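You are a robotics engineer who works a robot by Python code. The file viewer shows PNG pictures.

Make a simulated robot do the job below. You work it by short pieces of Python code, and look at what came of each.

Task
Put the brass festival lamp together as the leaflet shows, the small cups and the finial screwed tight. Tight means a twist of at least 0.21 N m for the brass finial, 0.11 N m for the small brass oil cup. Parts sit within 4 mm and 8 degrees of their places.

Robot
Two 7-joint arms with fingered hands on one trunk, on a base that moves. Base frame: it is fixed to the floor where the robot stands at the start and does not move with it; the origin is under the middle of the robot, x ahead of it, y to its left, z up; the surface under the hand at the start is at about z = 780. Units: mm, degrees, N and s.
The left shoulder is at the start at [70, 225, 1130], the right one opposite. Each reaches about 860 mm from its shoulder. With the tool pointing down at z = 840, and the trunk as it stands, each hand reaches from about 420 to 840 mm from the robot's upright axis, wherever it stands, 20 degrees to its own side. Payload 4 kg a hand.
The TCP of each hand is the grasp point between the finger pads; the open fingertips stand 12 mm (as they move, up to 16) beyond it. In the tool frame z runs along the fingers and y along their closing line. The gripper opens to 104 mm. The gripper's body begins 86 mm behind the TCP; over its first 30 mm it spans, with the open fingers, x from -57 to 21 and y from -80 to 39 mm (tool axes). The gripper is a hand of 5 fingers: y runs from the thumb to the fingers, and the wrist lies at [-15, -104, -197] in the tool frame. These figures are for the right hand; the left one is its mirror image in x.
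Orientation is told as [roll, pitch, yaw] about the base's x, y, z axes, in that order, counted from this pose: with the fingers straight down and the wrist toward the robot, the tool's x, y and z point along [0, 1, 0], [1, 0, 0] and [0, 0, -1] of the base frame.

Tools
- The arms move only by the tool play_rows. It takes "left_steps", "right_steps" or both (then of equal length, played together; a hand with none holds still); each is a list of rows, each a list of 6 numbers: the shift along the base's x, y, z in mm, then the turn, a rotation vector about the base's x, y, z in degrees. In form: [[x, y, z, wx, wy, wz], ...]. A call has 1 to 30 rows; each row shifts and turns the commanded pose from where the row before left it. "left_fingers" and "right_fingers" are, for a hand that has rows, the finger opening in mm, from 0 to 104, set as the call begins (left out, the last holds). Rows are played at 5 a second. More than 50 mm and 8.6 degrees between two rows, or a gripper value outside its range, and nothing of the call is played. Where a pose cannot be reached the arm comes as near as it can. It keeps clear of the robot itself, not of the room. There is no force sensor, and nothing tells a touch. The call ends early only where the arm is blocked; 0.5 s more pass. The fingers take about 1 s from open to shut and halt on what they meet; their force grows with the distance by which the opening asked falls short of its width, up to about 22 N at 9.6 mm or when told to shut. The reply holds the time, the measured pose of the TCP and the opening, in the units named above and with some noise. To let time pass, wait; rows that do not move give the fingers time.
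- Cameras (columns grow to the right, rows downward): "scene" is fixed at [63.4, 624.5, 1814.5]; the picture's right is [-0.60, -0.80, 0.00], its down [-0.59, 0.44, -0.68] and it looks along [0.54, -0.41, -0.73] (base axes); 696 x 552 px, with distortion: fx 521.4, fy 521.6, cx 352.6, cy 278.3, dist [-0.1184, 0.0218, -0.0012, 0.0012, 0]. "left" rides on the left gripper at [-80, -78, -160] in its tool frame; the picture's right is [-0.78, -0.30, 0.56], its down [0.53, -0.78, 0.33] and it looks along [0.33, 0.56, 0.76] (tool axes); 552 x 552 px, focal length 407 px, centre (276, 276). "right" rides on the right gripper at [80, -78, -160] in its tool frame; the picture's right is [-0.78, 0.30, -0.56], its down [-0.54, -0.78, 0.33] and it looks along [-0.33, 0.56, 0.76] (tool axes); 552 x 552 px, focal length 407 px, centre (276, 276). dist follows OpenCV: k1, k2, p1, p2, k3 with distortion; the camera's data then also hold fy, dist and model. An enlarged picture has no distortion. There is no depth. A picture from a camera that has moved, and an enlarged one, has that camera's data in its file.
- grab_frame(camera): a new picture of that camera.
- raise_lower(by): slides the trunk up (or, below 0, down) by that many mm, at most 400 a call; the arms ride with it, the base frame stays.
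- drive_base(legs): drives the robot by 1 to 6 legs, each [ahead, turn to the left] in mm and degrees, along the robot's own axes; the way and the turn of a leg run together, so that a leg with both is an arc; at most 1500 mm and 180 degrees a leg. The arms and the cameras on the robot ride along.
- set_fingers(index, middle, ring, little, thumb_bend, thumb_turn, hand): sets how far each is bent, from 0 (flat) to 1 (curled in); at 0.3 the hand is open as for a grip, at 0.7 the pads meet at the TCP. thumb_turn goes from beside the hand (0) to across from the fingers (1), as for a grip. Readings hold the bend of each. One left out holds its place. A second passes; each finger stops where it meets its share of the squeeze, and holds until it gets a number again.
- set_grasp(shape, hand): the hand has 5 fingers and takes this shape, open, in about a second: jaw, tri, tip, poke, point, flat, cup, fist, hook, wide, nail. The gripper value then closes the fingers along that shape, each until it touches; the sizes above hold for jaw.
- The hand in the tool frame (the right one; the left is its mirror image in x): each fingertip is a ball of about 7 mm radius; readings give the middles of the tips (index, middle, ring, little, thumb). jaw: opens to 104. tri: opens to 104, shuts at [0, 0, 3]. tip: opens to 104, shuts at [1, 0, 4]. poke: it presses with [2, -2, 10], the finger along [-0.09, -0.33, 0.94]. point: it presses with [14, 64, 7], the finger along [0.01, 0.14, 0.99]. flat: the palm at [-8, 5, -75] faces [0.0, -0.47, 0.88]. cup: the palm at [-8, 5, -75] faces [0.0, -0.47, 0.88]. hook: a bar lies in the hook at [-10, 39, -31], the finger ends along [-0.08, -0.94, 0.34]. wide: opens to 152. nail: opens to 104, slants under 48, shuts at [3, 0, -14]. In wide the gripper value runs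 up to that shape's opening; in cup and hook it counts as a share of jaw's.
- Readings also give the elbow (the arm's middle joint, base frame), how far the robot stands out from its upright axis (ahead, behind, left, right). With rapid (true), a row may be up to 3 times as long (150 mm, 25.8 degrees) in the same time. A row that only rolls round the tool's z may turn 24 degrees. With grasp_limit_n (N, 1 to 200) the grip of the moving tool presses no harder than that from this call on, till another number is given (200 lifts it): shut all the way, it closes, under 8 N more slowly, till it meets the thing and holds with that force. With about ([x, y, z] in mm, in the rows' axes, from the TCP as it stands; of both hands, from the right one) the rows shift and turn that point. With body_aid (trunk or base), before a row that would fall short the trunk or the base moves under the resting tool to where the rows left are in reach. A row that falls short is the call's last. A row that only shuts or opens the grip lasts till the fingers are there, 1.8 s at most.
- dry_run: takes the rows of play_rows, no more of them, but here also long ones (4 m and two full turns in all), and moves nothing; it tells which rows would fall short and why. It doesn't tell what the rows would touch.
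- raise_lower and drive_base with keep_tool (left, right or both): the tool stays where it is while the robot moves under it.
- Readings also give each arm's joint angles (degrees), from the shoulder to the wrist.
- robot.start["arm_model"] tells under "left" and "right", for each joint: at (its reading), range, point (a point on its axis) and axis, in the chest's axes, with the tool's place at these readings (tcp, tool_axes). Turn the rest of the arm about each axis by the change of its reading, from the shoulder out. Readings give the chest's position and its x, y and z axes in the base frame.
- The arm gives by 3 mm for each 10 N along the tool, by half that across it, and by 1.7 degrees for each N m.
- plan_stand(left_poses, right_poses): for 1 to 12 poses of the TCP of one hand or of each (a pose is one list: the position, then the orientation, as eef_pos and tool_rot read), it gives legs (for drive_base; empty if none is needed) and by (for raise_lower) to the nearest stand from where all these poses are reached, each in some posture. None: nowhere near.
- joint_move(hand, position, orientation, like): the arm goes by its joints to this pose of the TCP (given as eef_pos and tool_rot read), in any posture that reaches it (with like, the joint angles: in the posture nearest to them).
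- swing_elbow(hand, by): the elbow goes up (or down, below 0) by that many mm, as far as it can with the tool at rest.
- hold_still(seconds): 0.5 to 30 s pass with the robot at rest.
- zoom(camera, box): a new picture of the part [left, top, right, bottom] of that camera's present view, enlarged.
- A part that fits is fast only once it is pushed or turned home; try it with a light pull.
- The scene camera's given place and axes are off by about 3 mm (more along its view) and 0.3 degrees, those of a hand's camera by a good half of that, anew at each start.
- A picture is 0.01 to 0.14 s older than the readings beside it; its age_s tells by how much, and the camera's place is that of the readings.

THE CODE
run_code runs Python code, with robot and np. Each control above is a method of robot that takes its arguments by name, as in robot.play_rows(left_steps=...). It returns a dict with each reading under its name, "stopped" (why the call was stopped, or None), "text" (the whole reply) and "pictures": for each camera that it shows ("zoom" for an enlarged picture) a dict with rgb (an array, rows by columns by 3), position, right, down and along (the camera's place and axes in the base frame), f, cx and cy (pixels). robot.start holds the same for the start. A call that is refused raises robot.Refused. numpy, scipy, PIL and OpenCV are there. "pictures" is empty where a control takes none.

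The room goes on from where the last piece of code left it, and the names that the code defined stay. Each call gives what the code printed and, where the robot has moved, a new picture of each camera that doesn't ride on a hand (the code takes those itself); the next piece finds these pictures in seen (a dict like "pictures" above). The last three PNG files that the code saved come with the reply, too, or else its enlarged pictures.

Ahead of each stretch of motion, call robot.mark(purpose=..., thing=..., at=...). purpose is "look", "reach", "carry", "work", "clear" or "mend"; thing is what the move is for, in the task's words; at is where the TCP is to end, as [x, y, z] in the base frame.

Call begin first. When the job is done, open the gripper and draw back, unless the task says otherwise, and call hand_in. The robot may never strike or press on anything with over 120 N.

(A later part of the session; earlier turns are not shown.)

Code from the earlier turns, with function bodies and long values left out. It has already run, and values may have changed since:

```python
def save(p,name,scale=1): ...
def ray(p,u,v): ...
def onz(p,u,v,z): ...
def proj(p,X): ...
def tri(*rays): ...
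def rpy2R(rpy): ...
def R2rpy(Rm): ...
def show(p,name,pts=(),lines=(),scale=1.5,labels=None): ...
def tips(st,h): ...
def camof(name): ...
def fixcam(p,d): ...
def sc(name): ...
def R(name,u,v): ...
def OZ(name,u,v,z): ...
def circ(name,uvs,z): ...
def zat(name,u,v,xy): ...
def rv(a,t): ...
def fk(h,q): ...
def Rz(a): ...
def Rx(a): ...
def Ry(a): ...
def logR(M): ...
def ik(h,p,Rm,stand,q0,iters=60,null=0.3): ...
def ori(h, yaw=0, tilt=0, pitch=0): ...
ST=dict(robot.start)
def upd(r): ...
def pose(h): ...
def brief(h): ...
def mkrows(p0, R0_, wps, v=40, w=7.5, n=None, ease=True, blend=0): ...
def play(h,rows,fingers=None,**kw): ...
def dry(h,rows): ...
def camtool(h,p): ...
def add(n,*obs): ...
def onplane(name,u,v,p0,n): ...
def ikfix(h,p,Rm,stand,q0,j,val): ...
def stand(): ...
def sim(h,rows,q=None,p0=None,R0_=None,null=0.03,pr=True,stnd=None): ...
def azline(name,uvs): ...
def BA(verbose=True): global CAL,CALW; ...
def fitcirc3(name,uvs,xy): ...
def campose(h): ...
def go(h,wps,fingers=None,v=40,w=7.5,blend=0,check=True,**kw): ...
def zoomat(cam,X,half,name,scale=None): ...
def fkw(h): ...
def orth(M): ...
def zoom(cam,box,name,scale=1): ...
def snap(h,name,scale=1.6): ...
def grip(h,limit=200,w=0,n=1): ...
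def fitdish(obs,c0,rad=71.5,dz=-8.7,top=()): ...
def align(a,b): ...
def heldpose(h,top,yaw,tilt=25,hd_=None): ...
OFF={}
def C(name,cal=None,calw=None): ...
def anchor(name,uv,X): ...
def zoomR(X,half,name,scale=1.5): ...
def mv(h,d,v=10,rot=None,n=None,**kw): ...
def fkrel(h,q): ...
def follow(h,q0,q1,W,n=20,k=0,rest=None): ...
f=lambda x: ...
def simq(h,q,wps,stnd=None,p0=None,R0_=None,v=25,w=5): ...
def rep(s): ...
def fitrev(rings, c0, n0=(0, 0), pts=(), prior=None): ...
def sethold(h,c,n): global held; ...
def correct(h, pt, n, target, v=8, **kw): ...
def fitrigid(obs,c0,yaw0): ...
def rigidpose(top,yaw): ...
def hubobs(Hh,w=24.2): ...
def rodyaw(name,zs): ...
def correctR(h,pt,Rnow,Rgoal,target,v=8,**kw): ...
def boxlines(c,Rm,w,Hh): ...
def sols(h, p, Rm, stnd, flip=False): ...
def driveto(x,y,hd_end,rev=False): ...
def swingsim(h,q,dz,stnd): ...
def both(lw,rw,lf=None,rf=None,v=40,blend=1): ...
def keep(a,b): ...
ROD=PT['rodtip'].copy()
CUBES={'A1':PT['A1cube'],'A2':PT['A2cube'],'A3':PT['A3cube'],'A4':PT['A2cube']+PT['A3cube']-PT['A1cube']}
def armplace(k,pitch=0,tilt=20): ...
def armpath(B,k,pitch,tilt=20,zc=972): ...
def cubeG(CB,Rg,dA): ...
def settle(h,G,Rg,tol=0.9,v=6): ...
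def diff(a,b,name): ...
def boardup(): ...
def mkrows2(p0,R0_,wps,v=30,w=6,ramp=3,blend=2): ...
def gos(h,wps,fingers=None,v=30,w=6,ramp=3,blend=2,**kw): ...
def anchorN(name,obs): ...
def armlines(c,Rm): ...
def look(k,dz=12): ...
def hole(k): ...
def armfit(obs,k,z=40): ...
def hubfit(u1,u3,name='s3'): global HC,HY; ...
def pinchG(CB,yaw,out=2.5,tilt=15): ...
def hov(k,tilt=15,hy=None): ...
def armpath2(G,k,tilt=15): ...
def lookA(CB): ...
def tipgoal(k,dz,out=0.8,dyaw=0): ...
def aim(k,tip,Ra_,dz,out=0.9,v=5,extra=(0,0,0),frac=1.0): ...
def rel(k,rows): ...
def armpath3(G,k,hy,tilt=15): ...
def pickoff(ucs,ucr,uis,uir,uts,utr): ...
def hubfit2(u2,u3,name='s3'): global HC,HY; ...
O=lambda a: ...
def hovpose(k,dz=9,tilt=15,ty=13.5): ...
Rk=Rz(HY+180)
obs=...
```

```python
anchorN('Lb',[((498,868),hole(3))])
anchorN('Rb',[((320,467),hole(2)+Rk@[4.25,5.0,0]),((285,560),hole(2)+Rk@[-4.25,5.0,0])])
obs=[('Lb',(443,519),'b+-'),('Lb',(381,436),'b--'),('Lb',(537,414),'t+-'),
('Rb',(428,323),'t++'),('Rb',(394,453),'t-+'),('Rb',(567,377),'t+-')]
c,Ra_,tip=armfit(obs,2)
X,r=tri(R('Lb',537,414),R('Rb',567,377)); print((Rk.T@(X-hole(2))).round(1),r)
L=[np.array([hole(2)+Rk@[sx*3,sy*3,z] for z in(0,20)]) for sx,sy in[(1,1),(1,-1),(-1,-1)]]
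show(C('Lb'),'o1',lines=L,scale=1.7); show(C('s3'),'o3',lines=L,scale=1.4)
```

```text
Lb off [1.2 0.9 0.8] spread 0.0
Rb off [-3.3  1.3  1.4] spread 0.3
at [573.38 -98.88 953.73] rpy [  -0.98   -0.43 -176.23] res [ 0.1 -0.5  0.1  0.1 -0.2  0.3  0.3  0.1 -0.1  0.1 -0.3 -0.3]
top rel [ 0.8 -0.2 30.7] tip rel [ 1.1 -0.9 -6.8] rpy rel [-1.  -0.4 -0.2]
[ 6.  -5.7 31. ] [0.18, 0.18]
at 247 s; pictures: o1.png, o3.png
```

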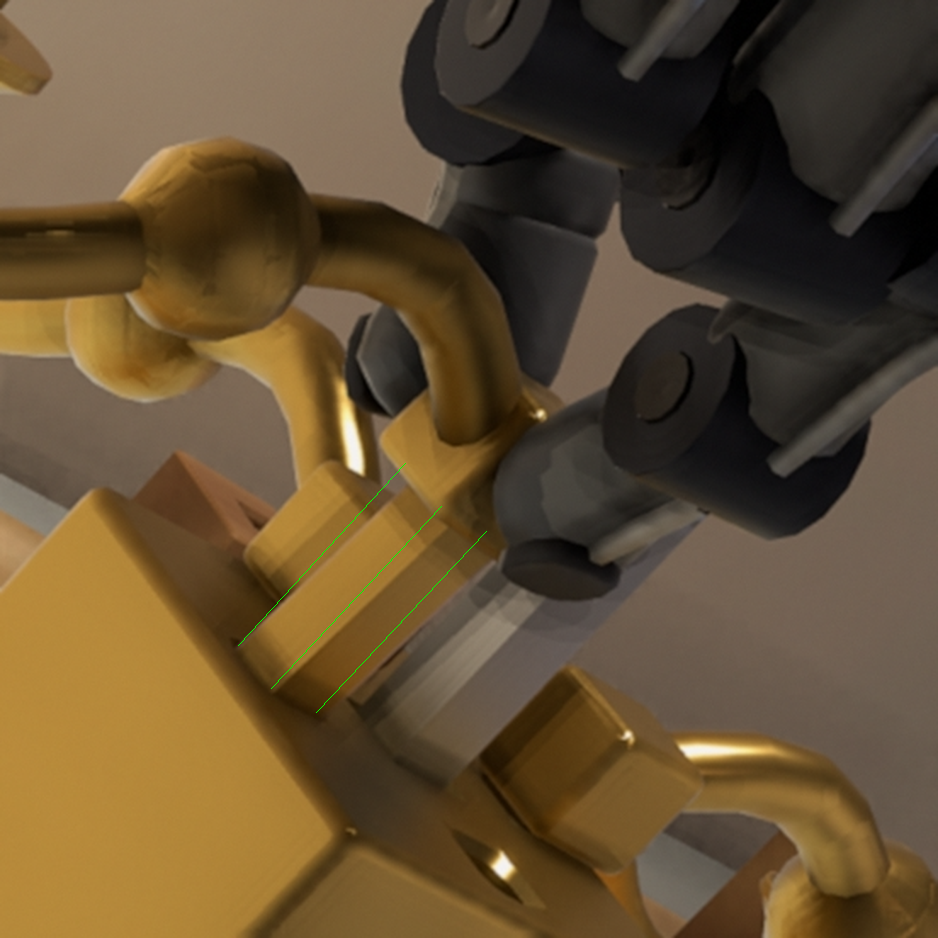

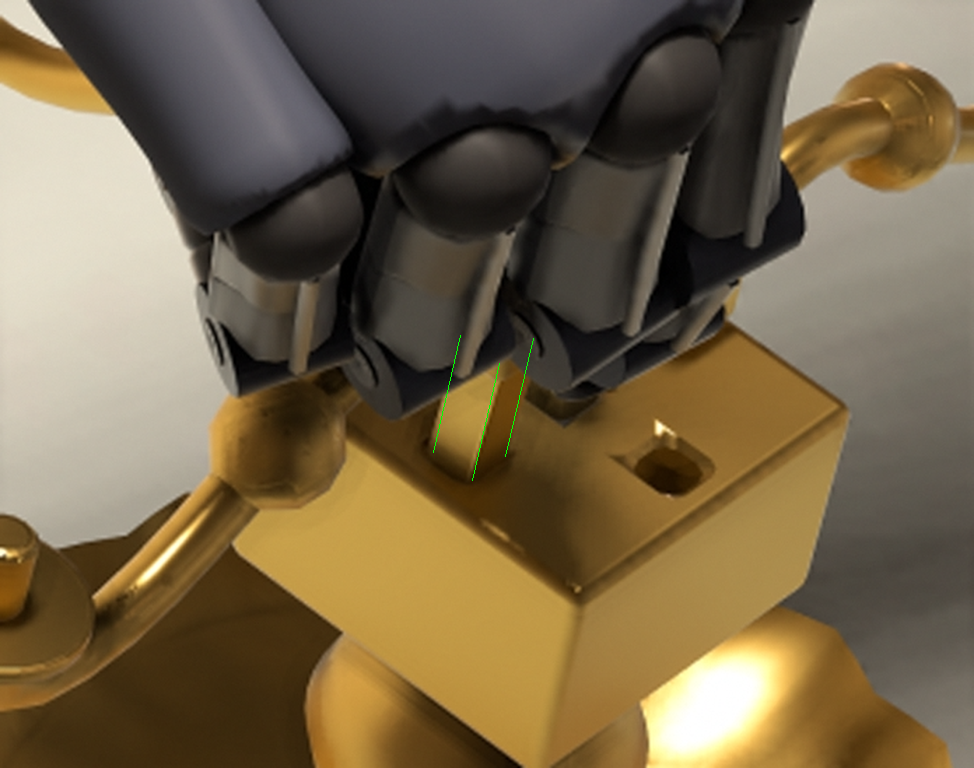

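```python
robot.mark(purpose='work',thing='arm into hub',at=[576.5,-99,932.5])
play('right',rel(2,[[-0.6,-0.2,-1.5,0,0,0],[-0.3,-0.2,-3,0,0,0]]+[[0,0,-3,0,0,0]]*5+[[0,0,-1.8,0,0,0]]),fingers=0,grasp_limit_n=16); brief('right'); print(ST['right_fingertips'])
look(2,6)
```

```text
right t 248.5 [576.5, -97.1, 934.4] [14.8, -0.1, 179.8] w 9.4 q [74.6, 5.3, -85.3, 47.5, 110.3, -102.9, -96.5] el [593.9, -329.0, 1168.0]
[[0.4, 9.5, 3.0], [-8.4, -2.2, -58.3], [-25.6, -4.2, -65.0], [-38.3, -5.3, -71.0], [-1.8, -11.3, 1.7]]
at 248 s; pictures: scene, Lb.png, s3.png, Rb.png
```

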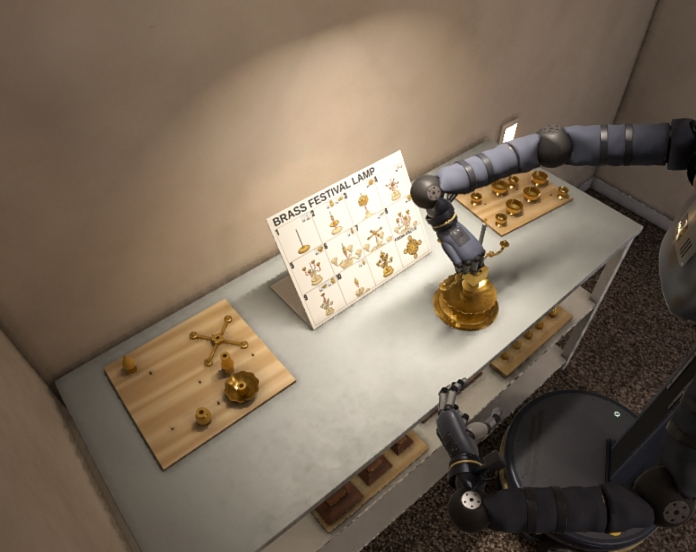

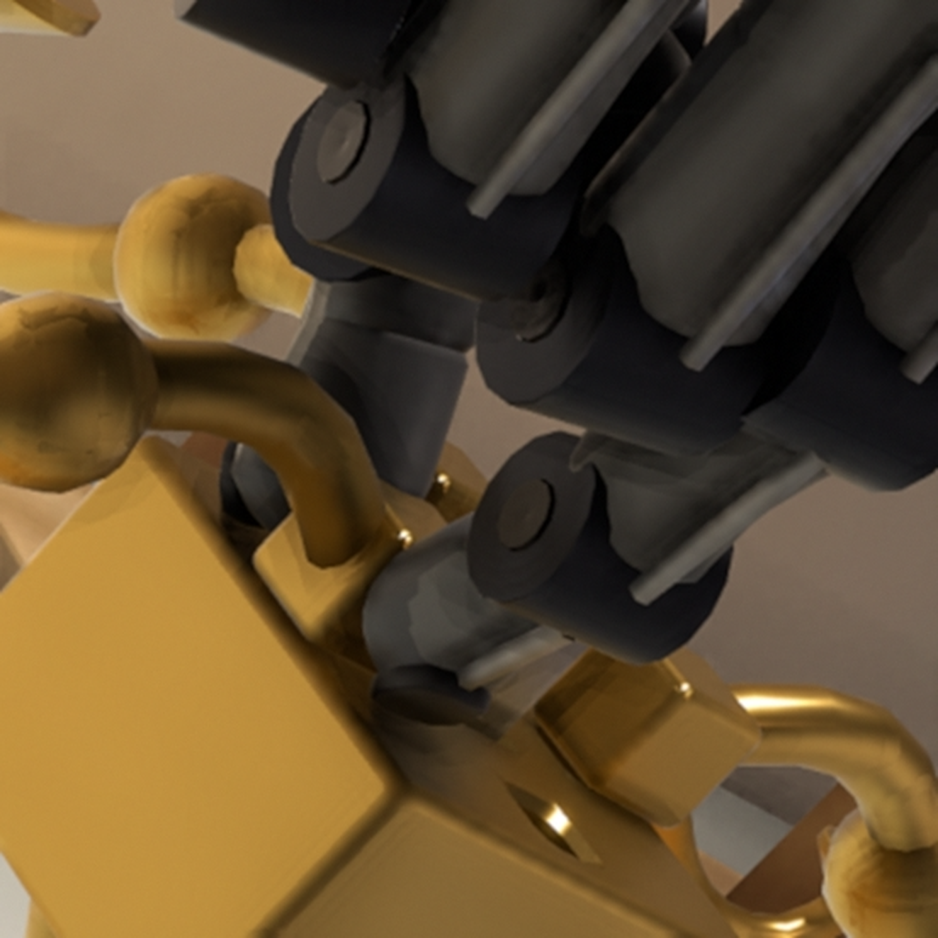

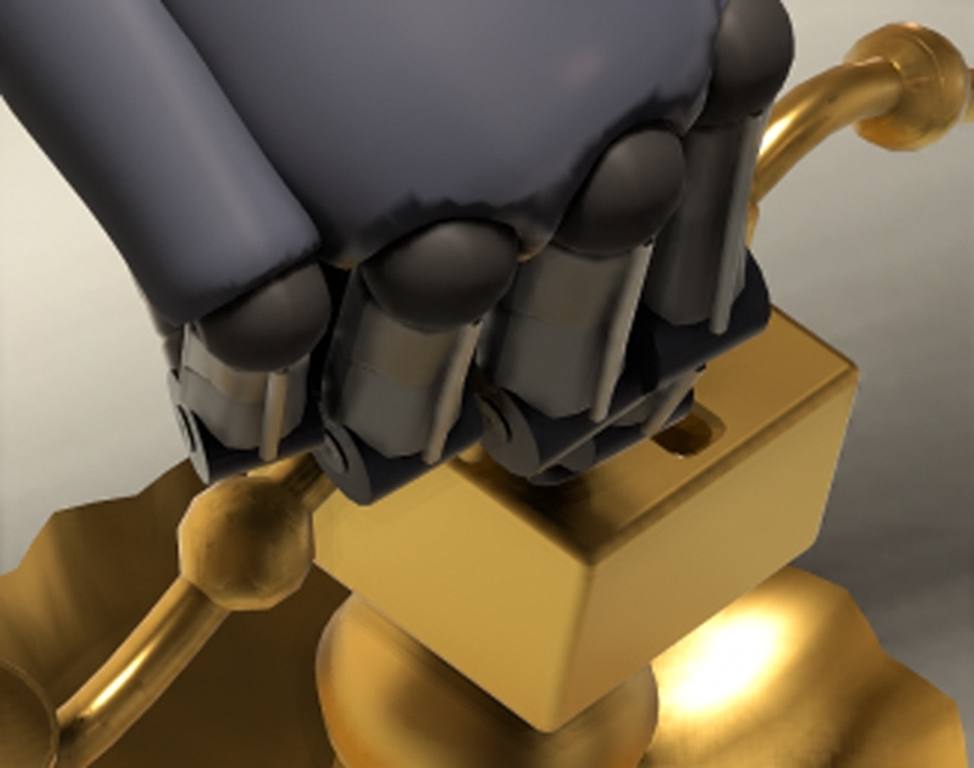

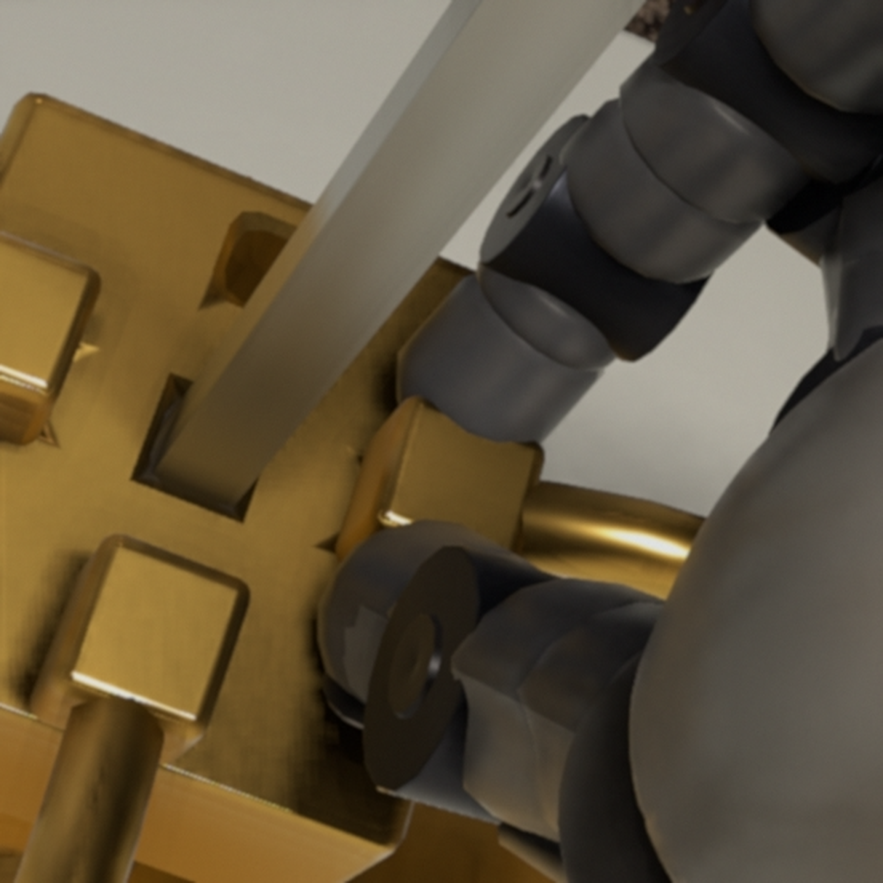

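```python
anchorN('Lb',[((553,824),hole(3))])
anchorN('Rb',[((347,447),hole(2)+Rk@[4.25,5.0,0]),((315,545),hole(2)+Rk@[-4.25,5.0,0])])
X,r=tri(R('Lb',404,537),R('Rb',543,447)); print((Rk.T@(X-hole(2))).round(1),r)
q0=np.array(ST['right_joint angles']); st=stand(); P,Rm=pose('right'); O=lambda a:ori('right',a,15,0)
G,Rg=pinchG(CUBES['A2'],-3.3)
back=[(P+[0,8,30],Rm),(P+[60,20,50],O(160)),([700,-200,985],O(100)),(G+[-40,40,75],O(10)),(G+[0,0,15],Rg)]
s0=simq('right',q0,back); print(rep(s0))
for dh in(0,8,16):
  for dz in(0,40):
   for el in(0,30,60):
    s_=(st[0],st[1],st[2]+dh,st[3]+dz)
    qa=swingsim('right',simq('right',s0['q'],[(G+[0,0,15],Rg)],stnd=s_)['q'],el,s_)
    s2=simq('right',qa,[(G,Rg)]+armpath3(G,3,4),stnd=s_)
    print(dh,dz,el,'pick',qa.round(),'|',s2['q'].round(),s2['mg'].round(),round(s2['err']),round(s2['j6']),s2['Q'][:,1].max().round(),s2['Q'][:,5].argmin(),len(s2['Q']))
```

```text
Lb off [0.7 0.1 1.8] spread 0.0
Rb off [-3.2  1.4  1.5] spread 0.2
[ 5.7 -8.  11.6] [0.38, 0.38]
q [ 56.  69. -85.  78.  48. -31.  77.] margins [90. 26. 62. 30. 48. 10. 76.] err 0 minJ6 31 el_end [ 587. -683. 1182.] ymax -314 zmin 1180
0 0 0 pick [ 56.  69. -85.  78.  48. -31.  77.] | [  79.    1. -100.   78.   81. -118. -156.] [89. 24. 47. 41. 42. -9. 16.] 0 30 82.0 57 63
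0 0 30 pick [  75.   69. -110.   78.   48.  -26.   87.] | [  86.   -1. -110.   78.   91. -109. -155.] [79. 22. 36. 41. 34.  1. 17.] 0 25 82.0 59 63
0 0 60 pick [  90.   65. -134.   78.   44.  -20.  101.] | [  94.   -5. -120.   78.  101. -101. -156.] [52. 18. -0. 41. 24. 11. 16.] 0 19 79.0 59 63
0 40 0 pick [ 53.  66. -85.  72.  45. -26.  80.] | [  76.   -1. -104.   74.   80. -113. -157.] [91. 22. 43. 43. 42. -5. 15.] 0 26 80.0 57 63
0 40 30 pick [  69.   65. -110.   72.   43.  -21.   94.] | [  84.   -3. -115.   74.   90. -105. -156.] [81. 20. 30. 43. 33.  6. 16.] 0 21 79.0 59 63
0 40 60 pick [  84.   60. -135.   72.   34.  -16.  115.] | [ 108.  -28. -158.   74.  -40.   72.    9.] [ 41.  -5. -42.  43. 107.  42.  56.] 0 1 66.0 4 63
8 0 0 pick [ 51.  81. -85.  82.  45. -26.  87.] | [  76.   12.  -96.   87.   81. -120. -150.] [ 91.  35.  51.  33.  38. -10.  22.] 0 25 95.0 58 63
8 0 30 pick [  90.   79. -133.   82.   40.  -21.  101.] | [  95.    6. -121.   87.  102.  -99. -150.] [56. 29. 13. 33. 29. 13. 22.] 0 20 97.0 59 63
8 0 60 pick [ 108.   72. -160.   82.   28.  -16.  124.] | [ 113.  -12. -149.   87.  -50.   75.   18.] [ 17.  11. -59.  33. 114.  37.  47.] 0 1 72.0 4 63
8 40 0 pick [ 46.  77. -85.  77.  39. -22.  92.] | [  75.   11. -101.   83.   79. -114. -151.] [93. 34. 46. 35. 36. -5. 21.] 0 21 93.0 58 63
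8 40 30 pick [  76.   75. -124.   77.   30.  -17.  112.] | [  91.    4. -124.   83.  100.  -96. -151.] [63. 27. 16. 35. 29. 16. 21.] 0 17 93.0 59 63
8 40 60 pick [  95.   67. -155.   77.    8.  -14.  149.] | [ 102.   -6. -142.   83.  -63.   81.   24.] [ 17.  17. -50.  35. 101.  32.  22.] 0 1 71.0 4 63
16 0 0 pick [ 44.  91. -88.  85.  37. -19. 102.] | [  75.   23.  -94.   95.   83. -120. -144.] [ 93.  40.  53.  27.  31. -10.  28.] 0 14 107.0 59 63
16 0 30 pick [ 44.  91. -88.  85.  37. -19. 102.] | [  75.   23.  -94.   95.   83. -120. -144.] [ 93.  40.  53.  27.  31. -10.  28.] 0 14 107.0 59 63
16 0 60 pick [ 44.  91. -88.  85.  37. -19. 102.] | [  75.   23.  -94.   95.   83. -120. -144.] [ 93.  40.  53.  27.  31. -10.  28.] 0 14 107.0 59 63
16 40 0 pick [ 37.  86. -86.  80.  26. -16. 114.] | [  73.   22.  -99.   91.   81. -115. -145.] [88. 43. 48. 29. 26. -5. 27.] 0 6 104.0 59 63
16 40 30 pick [ 105.   80. -165.   80.   -1.  -14.  153.] | [ 240.  158. -261.   91. -113.  127.   30.] [ -71.  -13. -114.   29.   51.  -22.   17.] 0 0 160.0 4 63
16 40 60 pick [ 106.   59. -192.   80.  -40.  -23.  221.] | [ 114.  -22. -171.   91. -208.  -57.  188.] [ 18.   1. -76.  29. -44.  55. -71.] 0 16 64.0 59 63
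at 248 s; pictures: none, as the robot has not moved
```

```python
for dz in(0,20,40,60):
   for el in(35,42,50):
    s_=(st[0],st[1],st[2],st[3]+dz)
    qa=swingsim('right',simq('right',s0['q'],[(G+[0,0,15],Rg)],stnd=s_)['q'],el,s_)
    s2=simq('right',qa,[(G,Rg)]+armpath3(G,3,3),stnd=s_)
    print(dz,el,'pick',qa.round(),'|',s2['q'].round(),s2['mg'].round(),round(s2['err']),round(s2['j6']),s2['Q'][:,1].max().round())
print('swing now, at the lamp')
for dz in(0,30):
  for el in(20,35,50):
    s_=(st[0],st[1],st[2],st[3]+dz)
    qa=swingsim('right',simq('right',q0,[(P+[0,8,30],Rm)],stnd=s_)['q'],el,s_); s1=simq('right',qa,back[1:]+[(G,Rg)],stnd=s_)
    s2=simq('right',s1['q'],armpath3(G,3,3),stnd=s_)
    print(dz,el,s1['mg'].round(),'pick',s1['q'].round(),'|',s2['q'].round(),s2['mg'].round(),round(s2['err']),round(s2['j6']),s2['Q'][:,1].max().round())
```

```text
0 35 pick [  78.   68. -114.   78.   48.  -25.   89.] | [  87.   -2. -111.   77.   93. -108. -155.] [76. 21. 31. 41. 32.  3. 17.] 0 24 82.0
0 42 pick [  82.   67. -120.   78.   47.  -23.   92.] | [  89.   -2. -114.   77.   96. -106. -155.] [70. 21. 24. 41. 30.  5. 17.] 0 23 81.0
0 50 pick [  85.   66. -126.   78.   46.  -22.   96.] | [  91.   -3. -117.   77.   98. -104. -155.] [63. 20. 15. 41. 27.  8. 17.] 0 21 81.0
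20 35 pick [  75.   66. -114.   75.   45.  -22.   93.] | [  86.   -3. -114.   75.   93. -106. -155.] [77. 20. 28. 42. 32.  5. 17.] 0 22 81.0
20 42 pick [  79.   65. -120.   75.   44.  -21.   96.] | [  88.   -4. -117.   75.   95. -103. -155.] [70. 19. 20. 42. 30.  8. 17.] 0 21 80.0
20 50 pick [  83.   64. -127.   75.   42.  -20.  101.] | [  90.   -5. -120.   75.   98. -101. -156.] [61. 18.  8. 42. 26. 10. 16.] 0 19 79.0
40 35 pick [  72.   64. -114.   72.   42.  -20.   96.] | [  85.   -4. -116.   73.   92. -103. -156.] [77. 19. 24. 43. 31.  8. 16.] 0 20 79.0
40 42 pick [  76.   63. -121.   72.   40.  -19.  101.] | [  87.   -5. -119.   73.   96. -101. -156.] [68. 18. 12. 43. 28. 10. 16.] 0 18 78.0
40 50 pick [  79.   62. -127.   72.   38.  -18.  106.] | [  89.   -6. -122.   73.   98.  -99. -156.] [55. 17. -6. 43. 25. 13. 16.] 0 11 77.0
60 35 pick [  69.   62. -115.   68.   39.  -18.  101.] | [  84.   -5. -119.   71.   93. -100. -157.] [73. 18. 14. 44. 30. 11. 15.] 0 15 78.0
60 42 pick [  73.   61. -121.   68.   36.  -17.  106.] | [  85.   -6. -121.   71.   95.  -99. -157.] [61. 17. -4. 44. 27. 12. 15.] 0 8 77.0
60 50 pick [  77.   60. -128.   68.   33.  -15.  114.] | [ 105.  -30. -161.   71.  -38.   71.    8.] [ 45.  -7. -40.  44. 104.  43.  58.] 0 2 67.0
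swing now, at the lamp
0 20 [87. 26. 40. 29. 38. 14. 75.] pick [  69.   68. -106.   76.   46.  -25.   87.] | [  85.   -1. -108.   77.   89. -111. -155.] [82. 22. 39. 41. 36. -1. 17.] 0 25 82.0
0 35 [71. 26. 19. 29. 31. 16. 73.] pick [  80.   66. -122.   76.   44.  -21.   96.] | [  90.   -3. -115.   77.   97. -105. -155.] [67. 20. 21. 41. 29.  6. 17.] 0 21 81.0
0 50 [ 47.  26. -42.  29.  23.  18.  71.] pick [ 102.   35. -187.   76.  141.   17.   48.] | [  95.   -6. -122.   77.  104.  -99. -156.] [ 40.  17. -46.  41.  21.  13.  16.] 0 1 78.0
30 20 [88. 24. 37. 24. 38. 15. 72.] pick [  65.   64. -105.   71.   43.  -22.   91.] | [  83.   -2. -111.   74.   89. -108. -156.] [83. 21. 36. 43. 35.  3. 16.] 0 22 80.0
30 35 [67. 24.  7. 24. 30. 17. 69.] pick [  76.   62. -122.   71.   39.  -18.  103.] | [  88.   -5. -119.   74.   97. -101. -156.] [65. 18. 11. 43. 28. 10. 16.] 0 18 79.0
30 50 [ 54.  24. -31.  24.   9.  19.  68.] pick [  96.   43. -173.   71.  155.   14.   23.] | [  92.   -7. -125.   74.  103.  -96. -157.] [ 46.  16. -38.  43.   4.  16.  15.] 0 2 76.0
at 248 s; pictures: none, as the robot has not moved
```

```python
robot.mark(purpose='clear',thing='arm',at=list(pose('right')[0]+[0,8,30]))
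play('right',[[0,0,0,0,0,0],[0,0.5,2,0,0,0]],fingers=24)
P,Rm=pose('right'); CB=CUBES['A2']; G,Rg=pinchG(CB,-3.3); G=G+[0.5,0,0]
back=[(P+[0,8,30],Rm),(P+[62,20,48],O(160)),([700,-200,982],O(100)),(G+[-40,40,75],O(10)),(G+[0,0,16],Rg)]
robot.mark(purpose='reach',thing='arm',at=list(G))
gos('right',back,v=45,w=8.3,ramp=2)
upd(robot.swing_elbow(hand='right',by=47)); brief('right')
lookA(CB); zoomat('scene',np.r_[ROD[:2],930],40,'s3',1.4)
```

```text
right t 255.9 [909.2, -451.3, 849.5] [15.3, 0.1, -3.6] w 22.0 q [58.0, 69.4, -86.1, 77.4, 49.1, -30.9, 77.6] el [586.8, -682.3, 1183.4]
right t 257.4 [909.2, -449.5, 849.8] [15.3, 0.0, -3.6] w 22.0 q [85.1, 66.8, -124.7, 77.8, 47.7, -22.8, 93.8] el [608.2, -662.4, 1229.7]
at 257 s; pictures: scene, s5.png, Rb.png, s3.png
```

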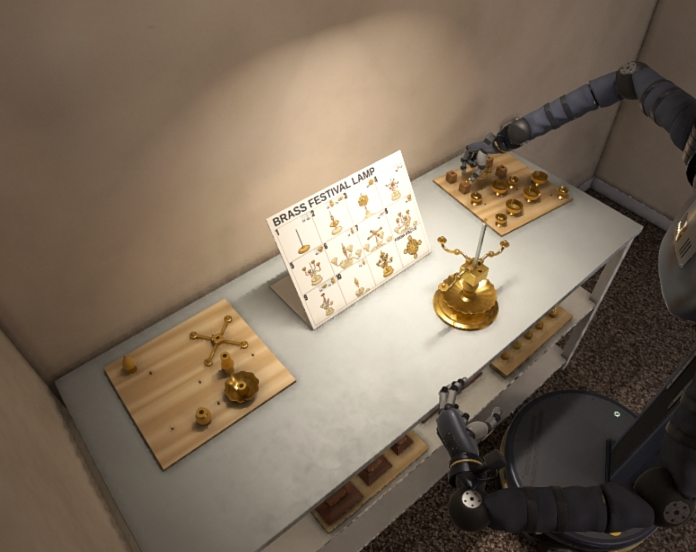

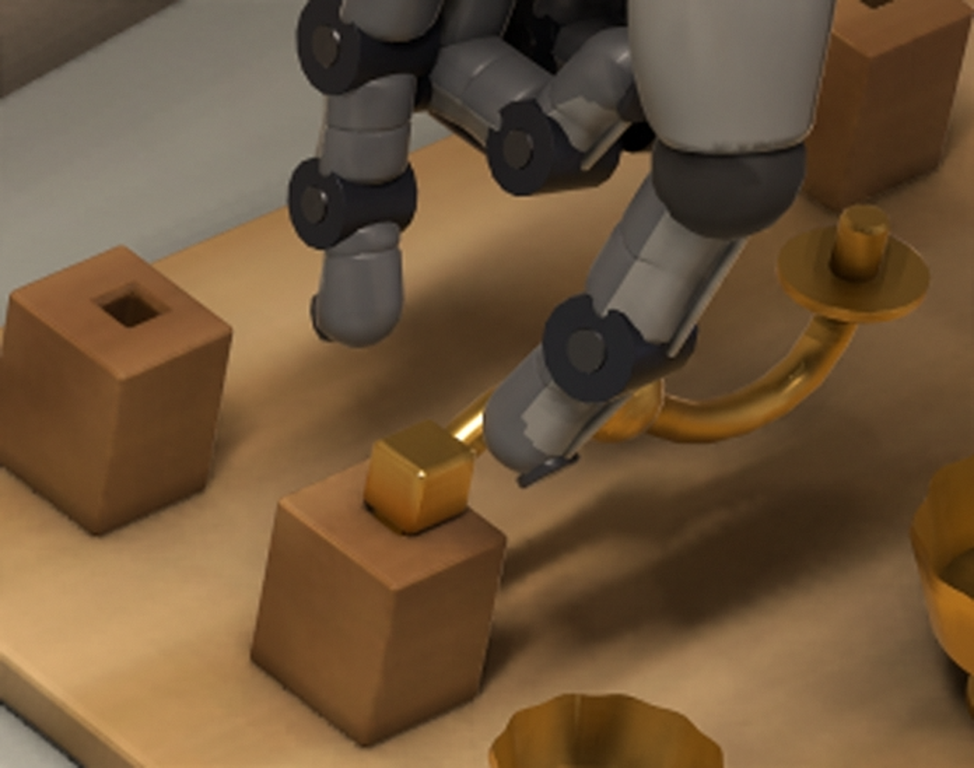

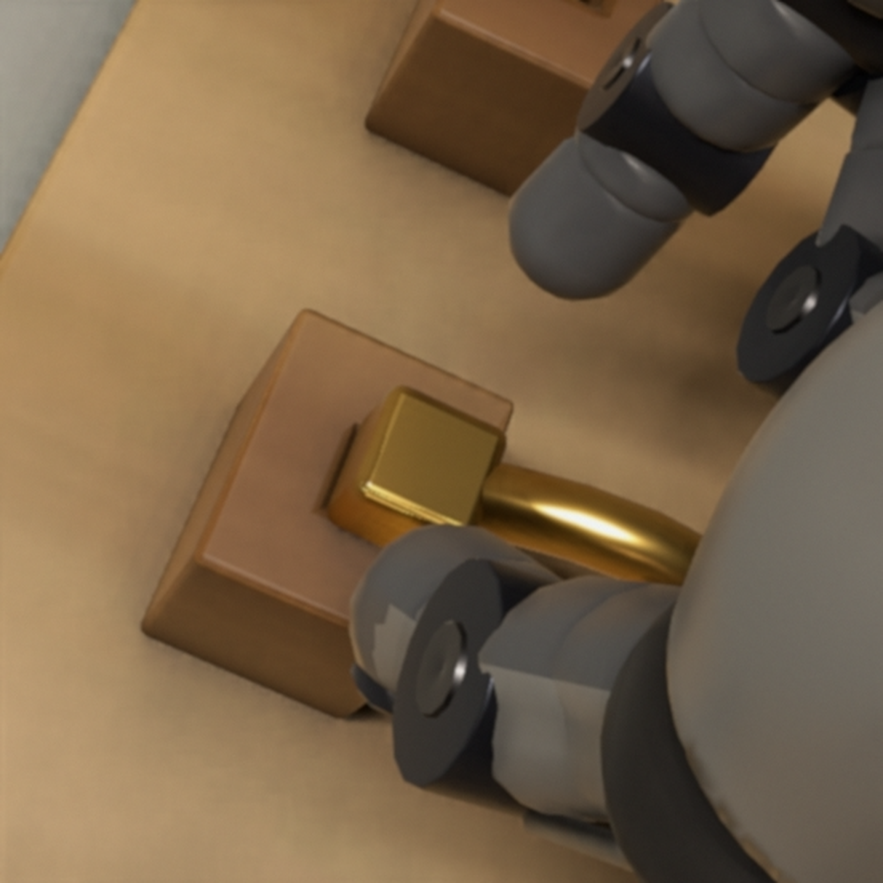

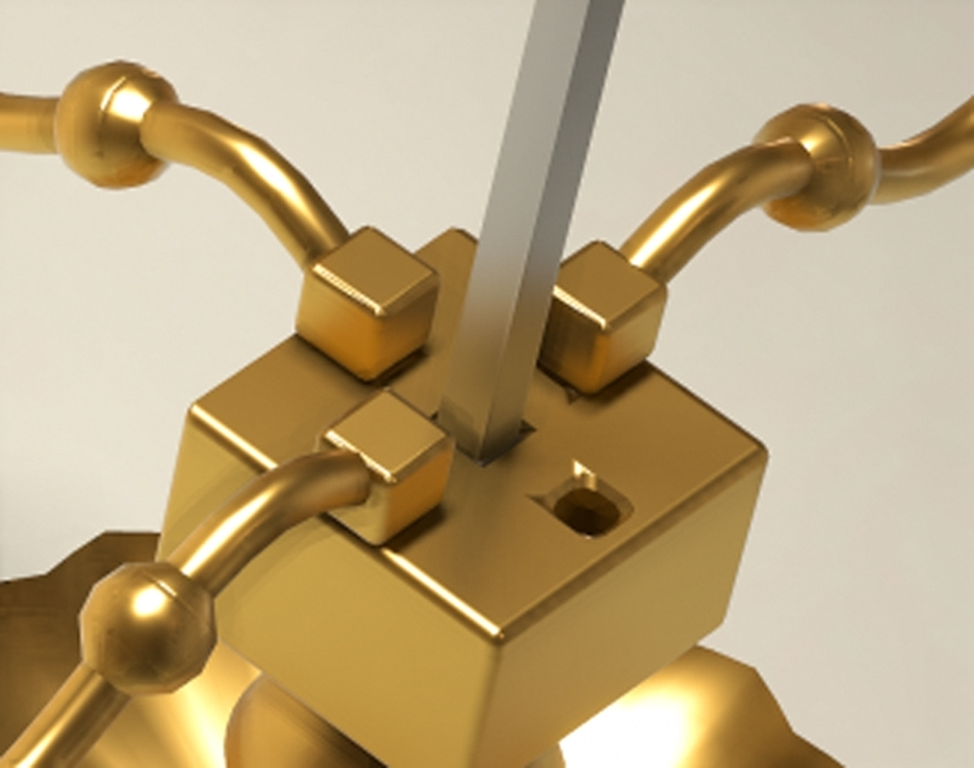

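```python
CB,d=pickoff((423,447),(434,461),(360,305),(577,233),(526,430),(434,606))
assert np.abs(d[:2]).max()<3.5 and -19<d[2]<-11
mv('right',d,v=6)
grip('right',7.5,0,1)
zoomat('scene',CB+[0,-10,8],50,'s5',1.4); keep('s5','s5a'); zoomat('right',CB+[0,0,5],40,'Rc',1.6)
P,_=pose('right'); robot.mark(purpose='carry',thing='arm',at=list(P+[0,1.5,14]))
play('right',[[0,0.4,2,0,0,0],[0,0.4,4,0,0,0],[0,0.4,4,0,0,0],[0,0.3,4,0,0,0]]); brief('right')
zoomat('scene',CB+[0,-10,8],50,'s5',1.4); diff('s5a','s5','d1')
```

```text
Rb off [-0.1  0.3 -0.1] spread 0.0
[ 905.66 -444.44  833.6 ] [0.04, 0.04] [0.45, 0.45] mid-CB [ 1.8 -2.9 12.9] m -0.5 shift [ -2.2   0.3 -17.2]
right t 258.4 [907.4, -449.3, 834.7] [15.3, 0.1, -3.6] w 22.0 q [81.4, 65.5, -122.9, 76.0, 44.5, -21.7, 97.1] el [612.0, -657.1, 1221.7]
right t 259.9 [908.1, -449.1, 833.7] [15.2, -0.1, -3.6] w 4.3 q [81.3, 65.6, -122.7, 76.0, 44.1, -21.7, 97.3] el [610.1, -657.8, 1217.8]
[[1.3, 11.4, 5.5], [-9.3, -3.3, -51.7], [-25.2, -7.3, -60.5], [-36.0, -7.3, -66.3], [0.1, -14.0, 3.0]] [0.64, 0.96, 0.98, 0.99, 0.66, 1.0]
right t 261.0 [905.5, -449.1, 845.2] [15.1, 0.1, -3.6] w 3.9 q [83.4, 66.8, -123.0, 78.0, 46.0, -23.3, 95.0] el [607.9, -663.6, 1224.8]
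at 261 s; pictures: scene, Rc.png, s5.png, d1.png
```

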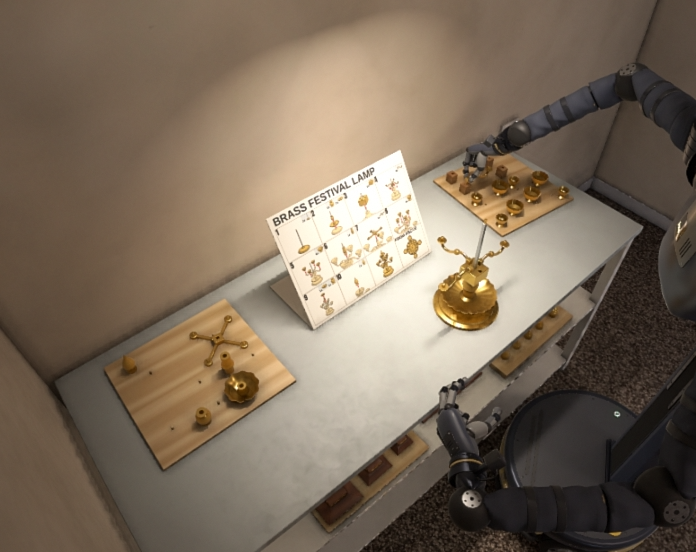

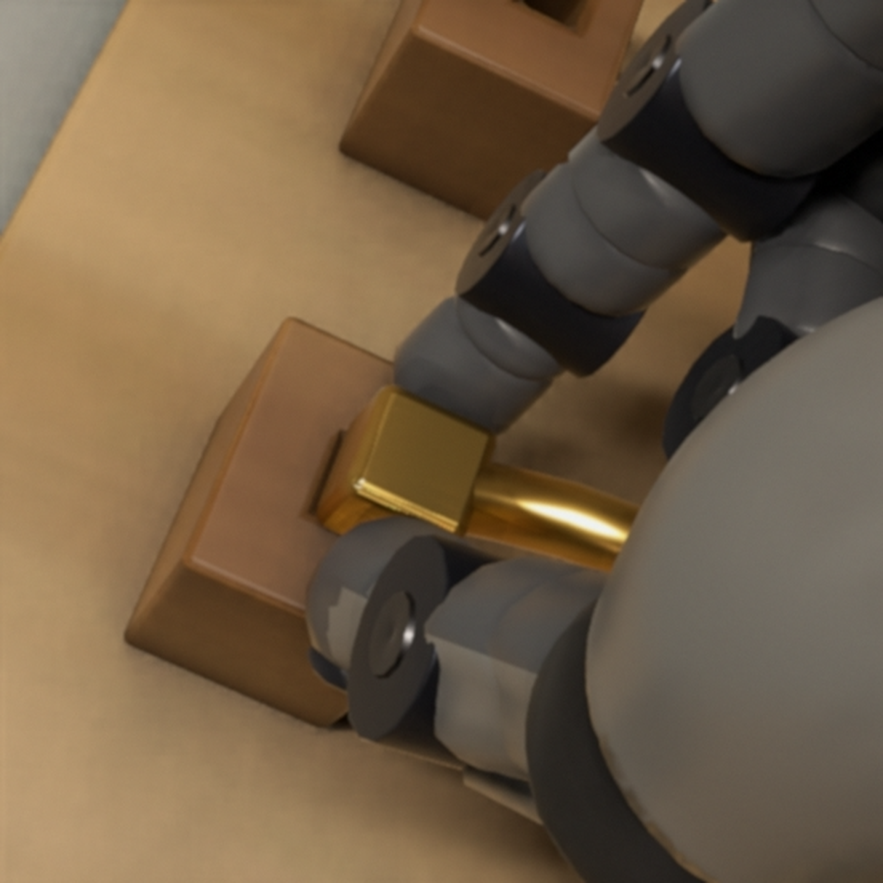

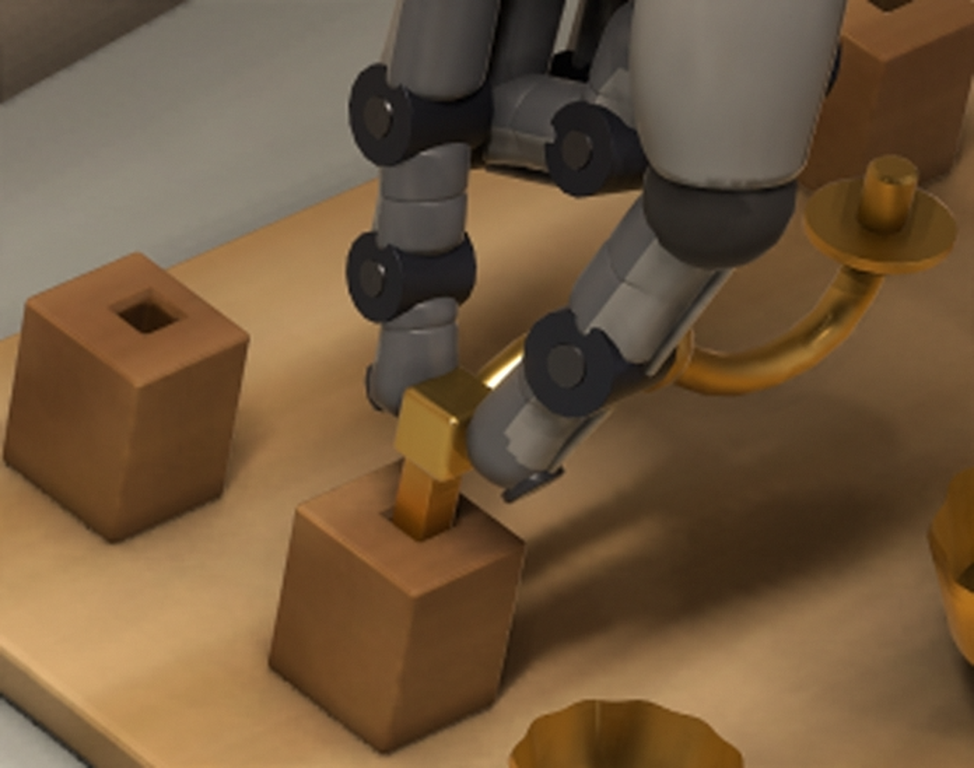

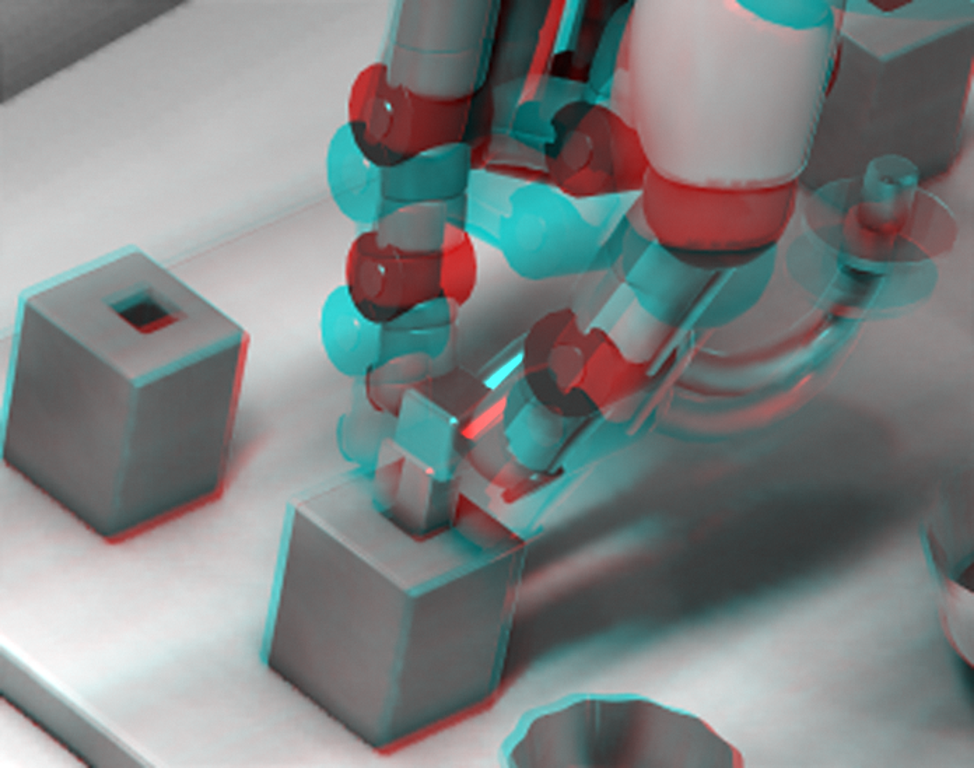

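```python
P,_=pose('right'); robot.mark(purpose='carry',thing='arm',at=list(P+[0,1,24]))
keep('s5','s5a')
play('right',[[0.7,0.4,3,0,0,0],[0.5,0.4,3,0,0,0]]); brief('right')
zoomat('scene',CB+[0,-10,8],50,'s5',1.4); diff('s5a','s5','d1')
```

```text
right t 261.8 [907.7, -448.8, 850.5] [15.1, 0.1, -3.6] w 3.9 q [84.6, 67.0, -123.3, 78.4, 47.7, -23.9, 93.2] el [609.7, -662.1, 1227.6]
at 262 s; pictures: scene, s5.png, d1.png
```

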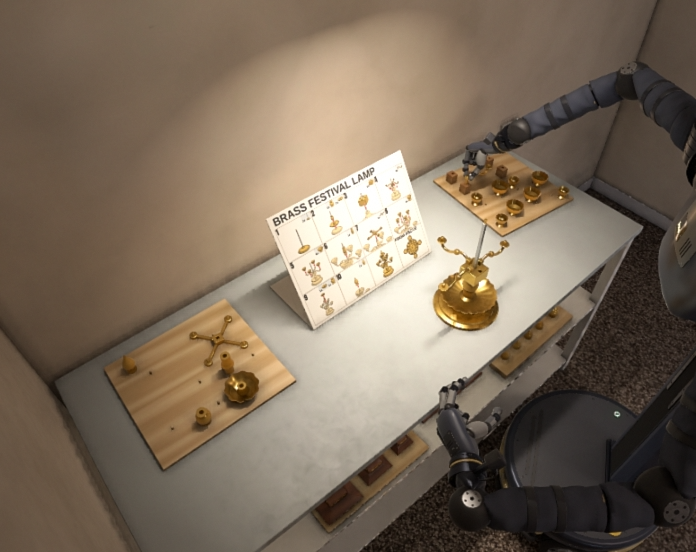

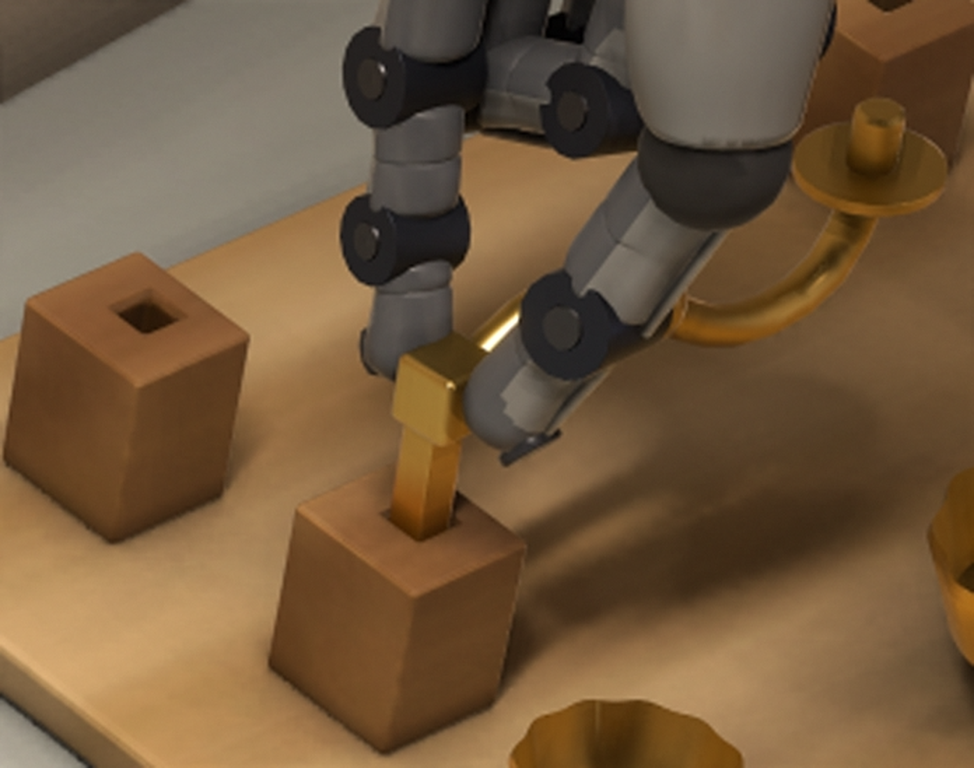

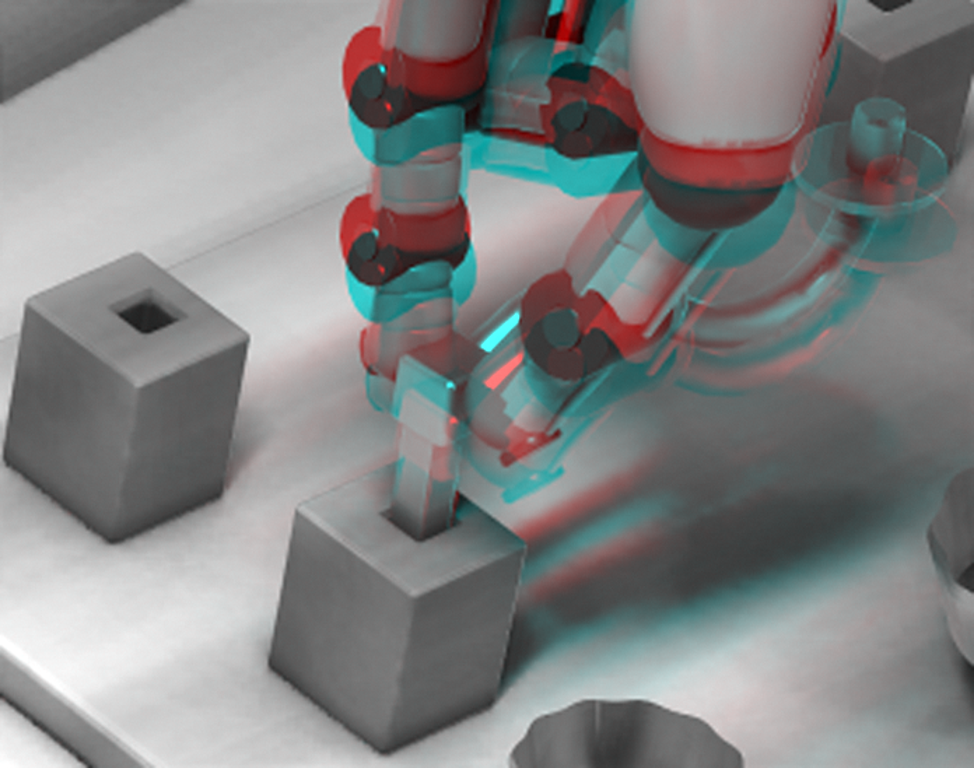

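```python
play('right',[[0,0.2,1.5,0,0,0],[0,0.2,1.5,0,0,0],[0,0,2,0,0,0],[0,0,3,0,0,0],[0,0,4,0,0,0],[0,0,4,0,0,0],[0,0,3,0,0,0]],fingers=0,grasp_limit_n=200); brief('right')
OFF.pop('Rb',None); OFF.pop('s2',None)
zoomat('right',CB+[0,0,20],40,'Rb',1.6); zoomat('scene',CB+[0,-25,20],60,'s2',1.4); zoomat('scene',np.r_[ROD[:2],930],150,'s4',1.4)
```

```text
right t 263.5 [907.8, -447.4, 872.0] [15.1, 0.0, -3.4] w 1.9 q [87.5, 68.7, -123.3, 80.6, 50.6, -25.9, 89.5] el [603.4, -671.6, 1237.3]
at 264 s; pictures: scene, Rb.png, s2.png, s4.png
```

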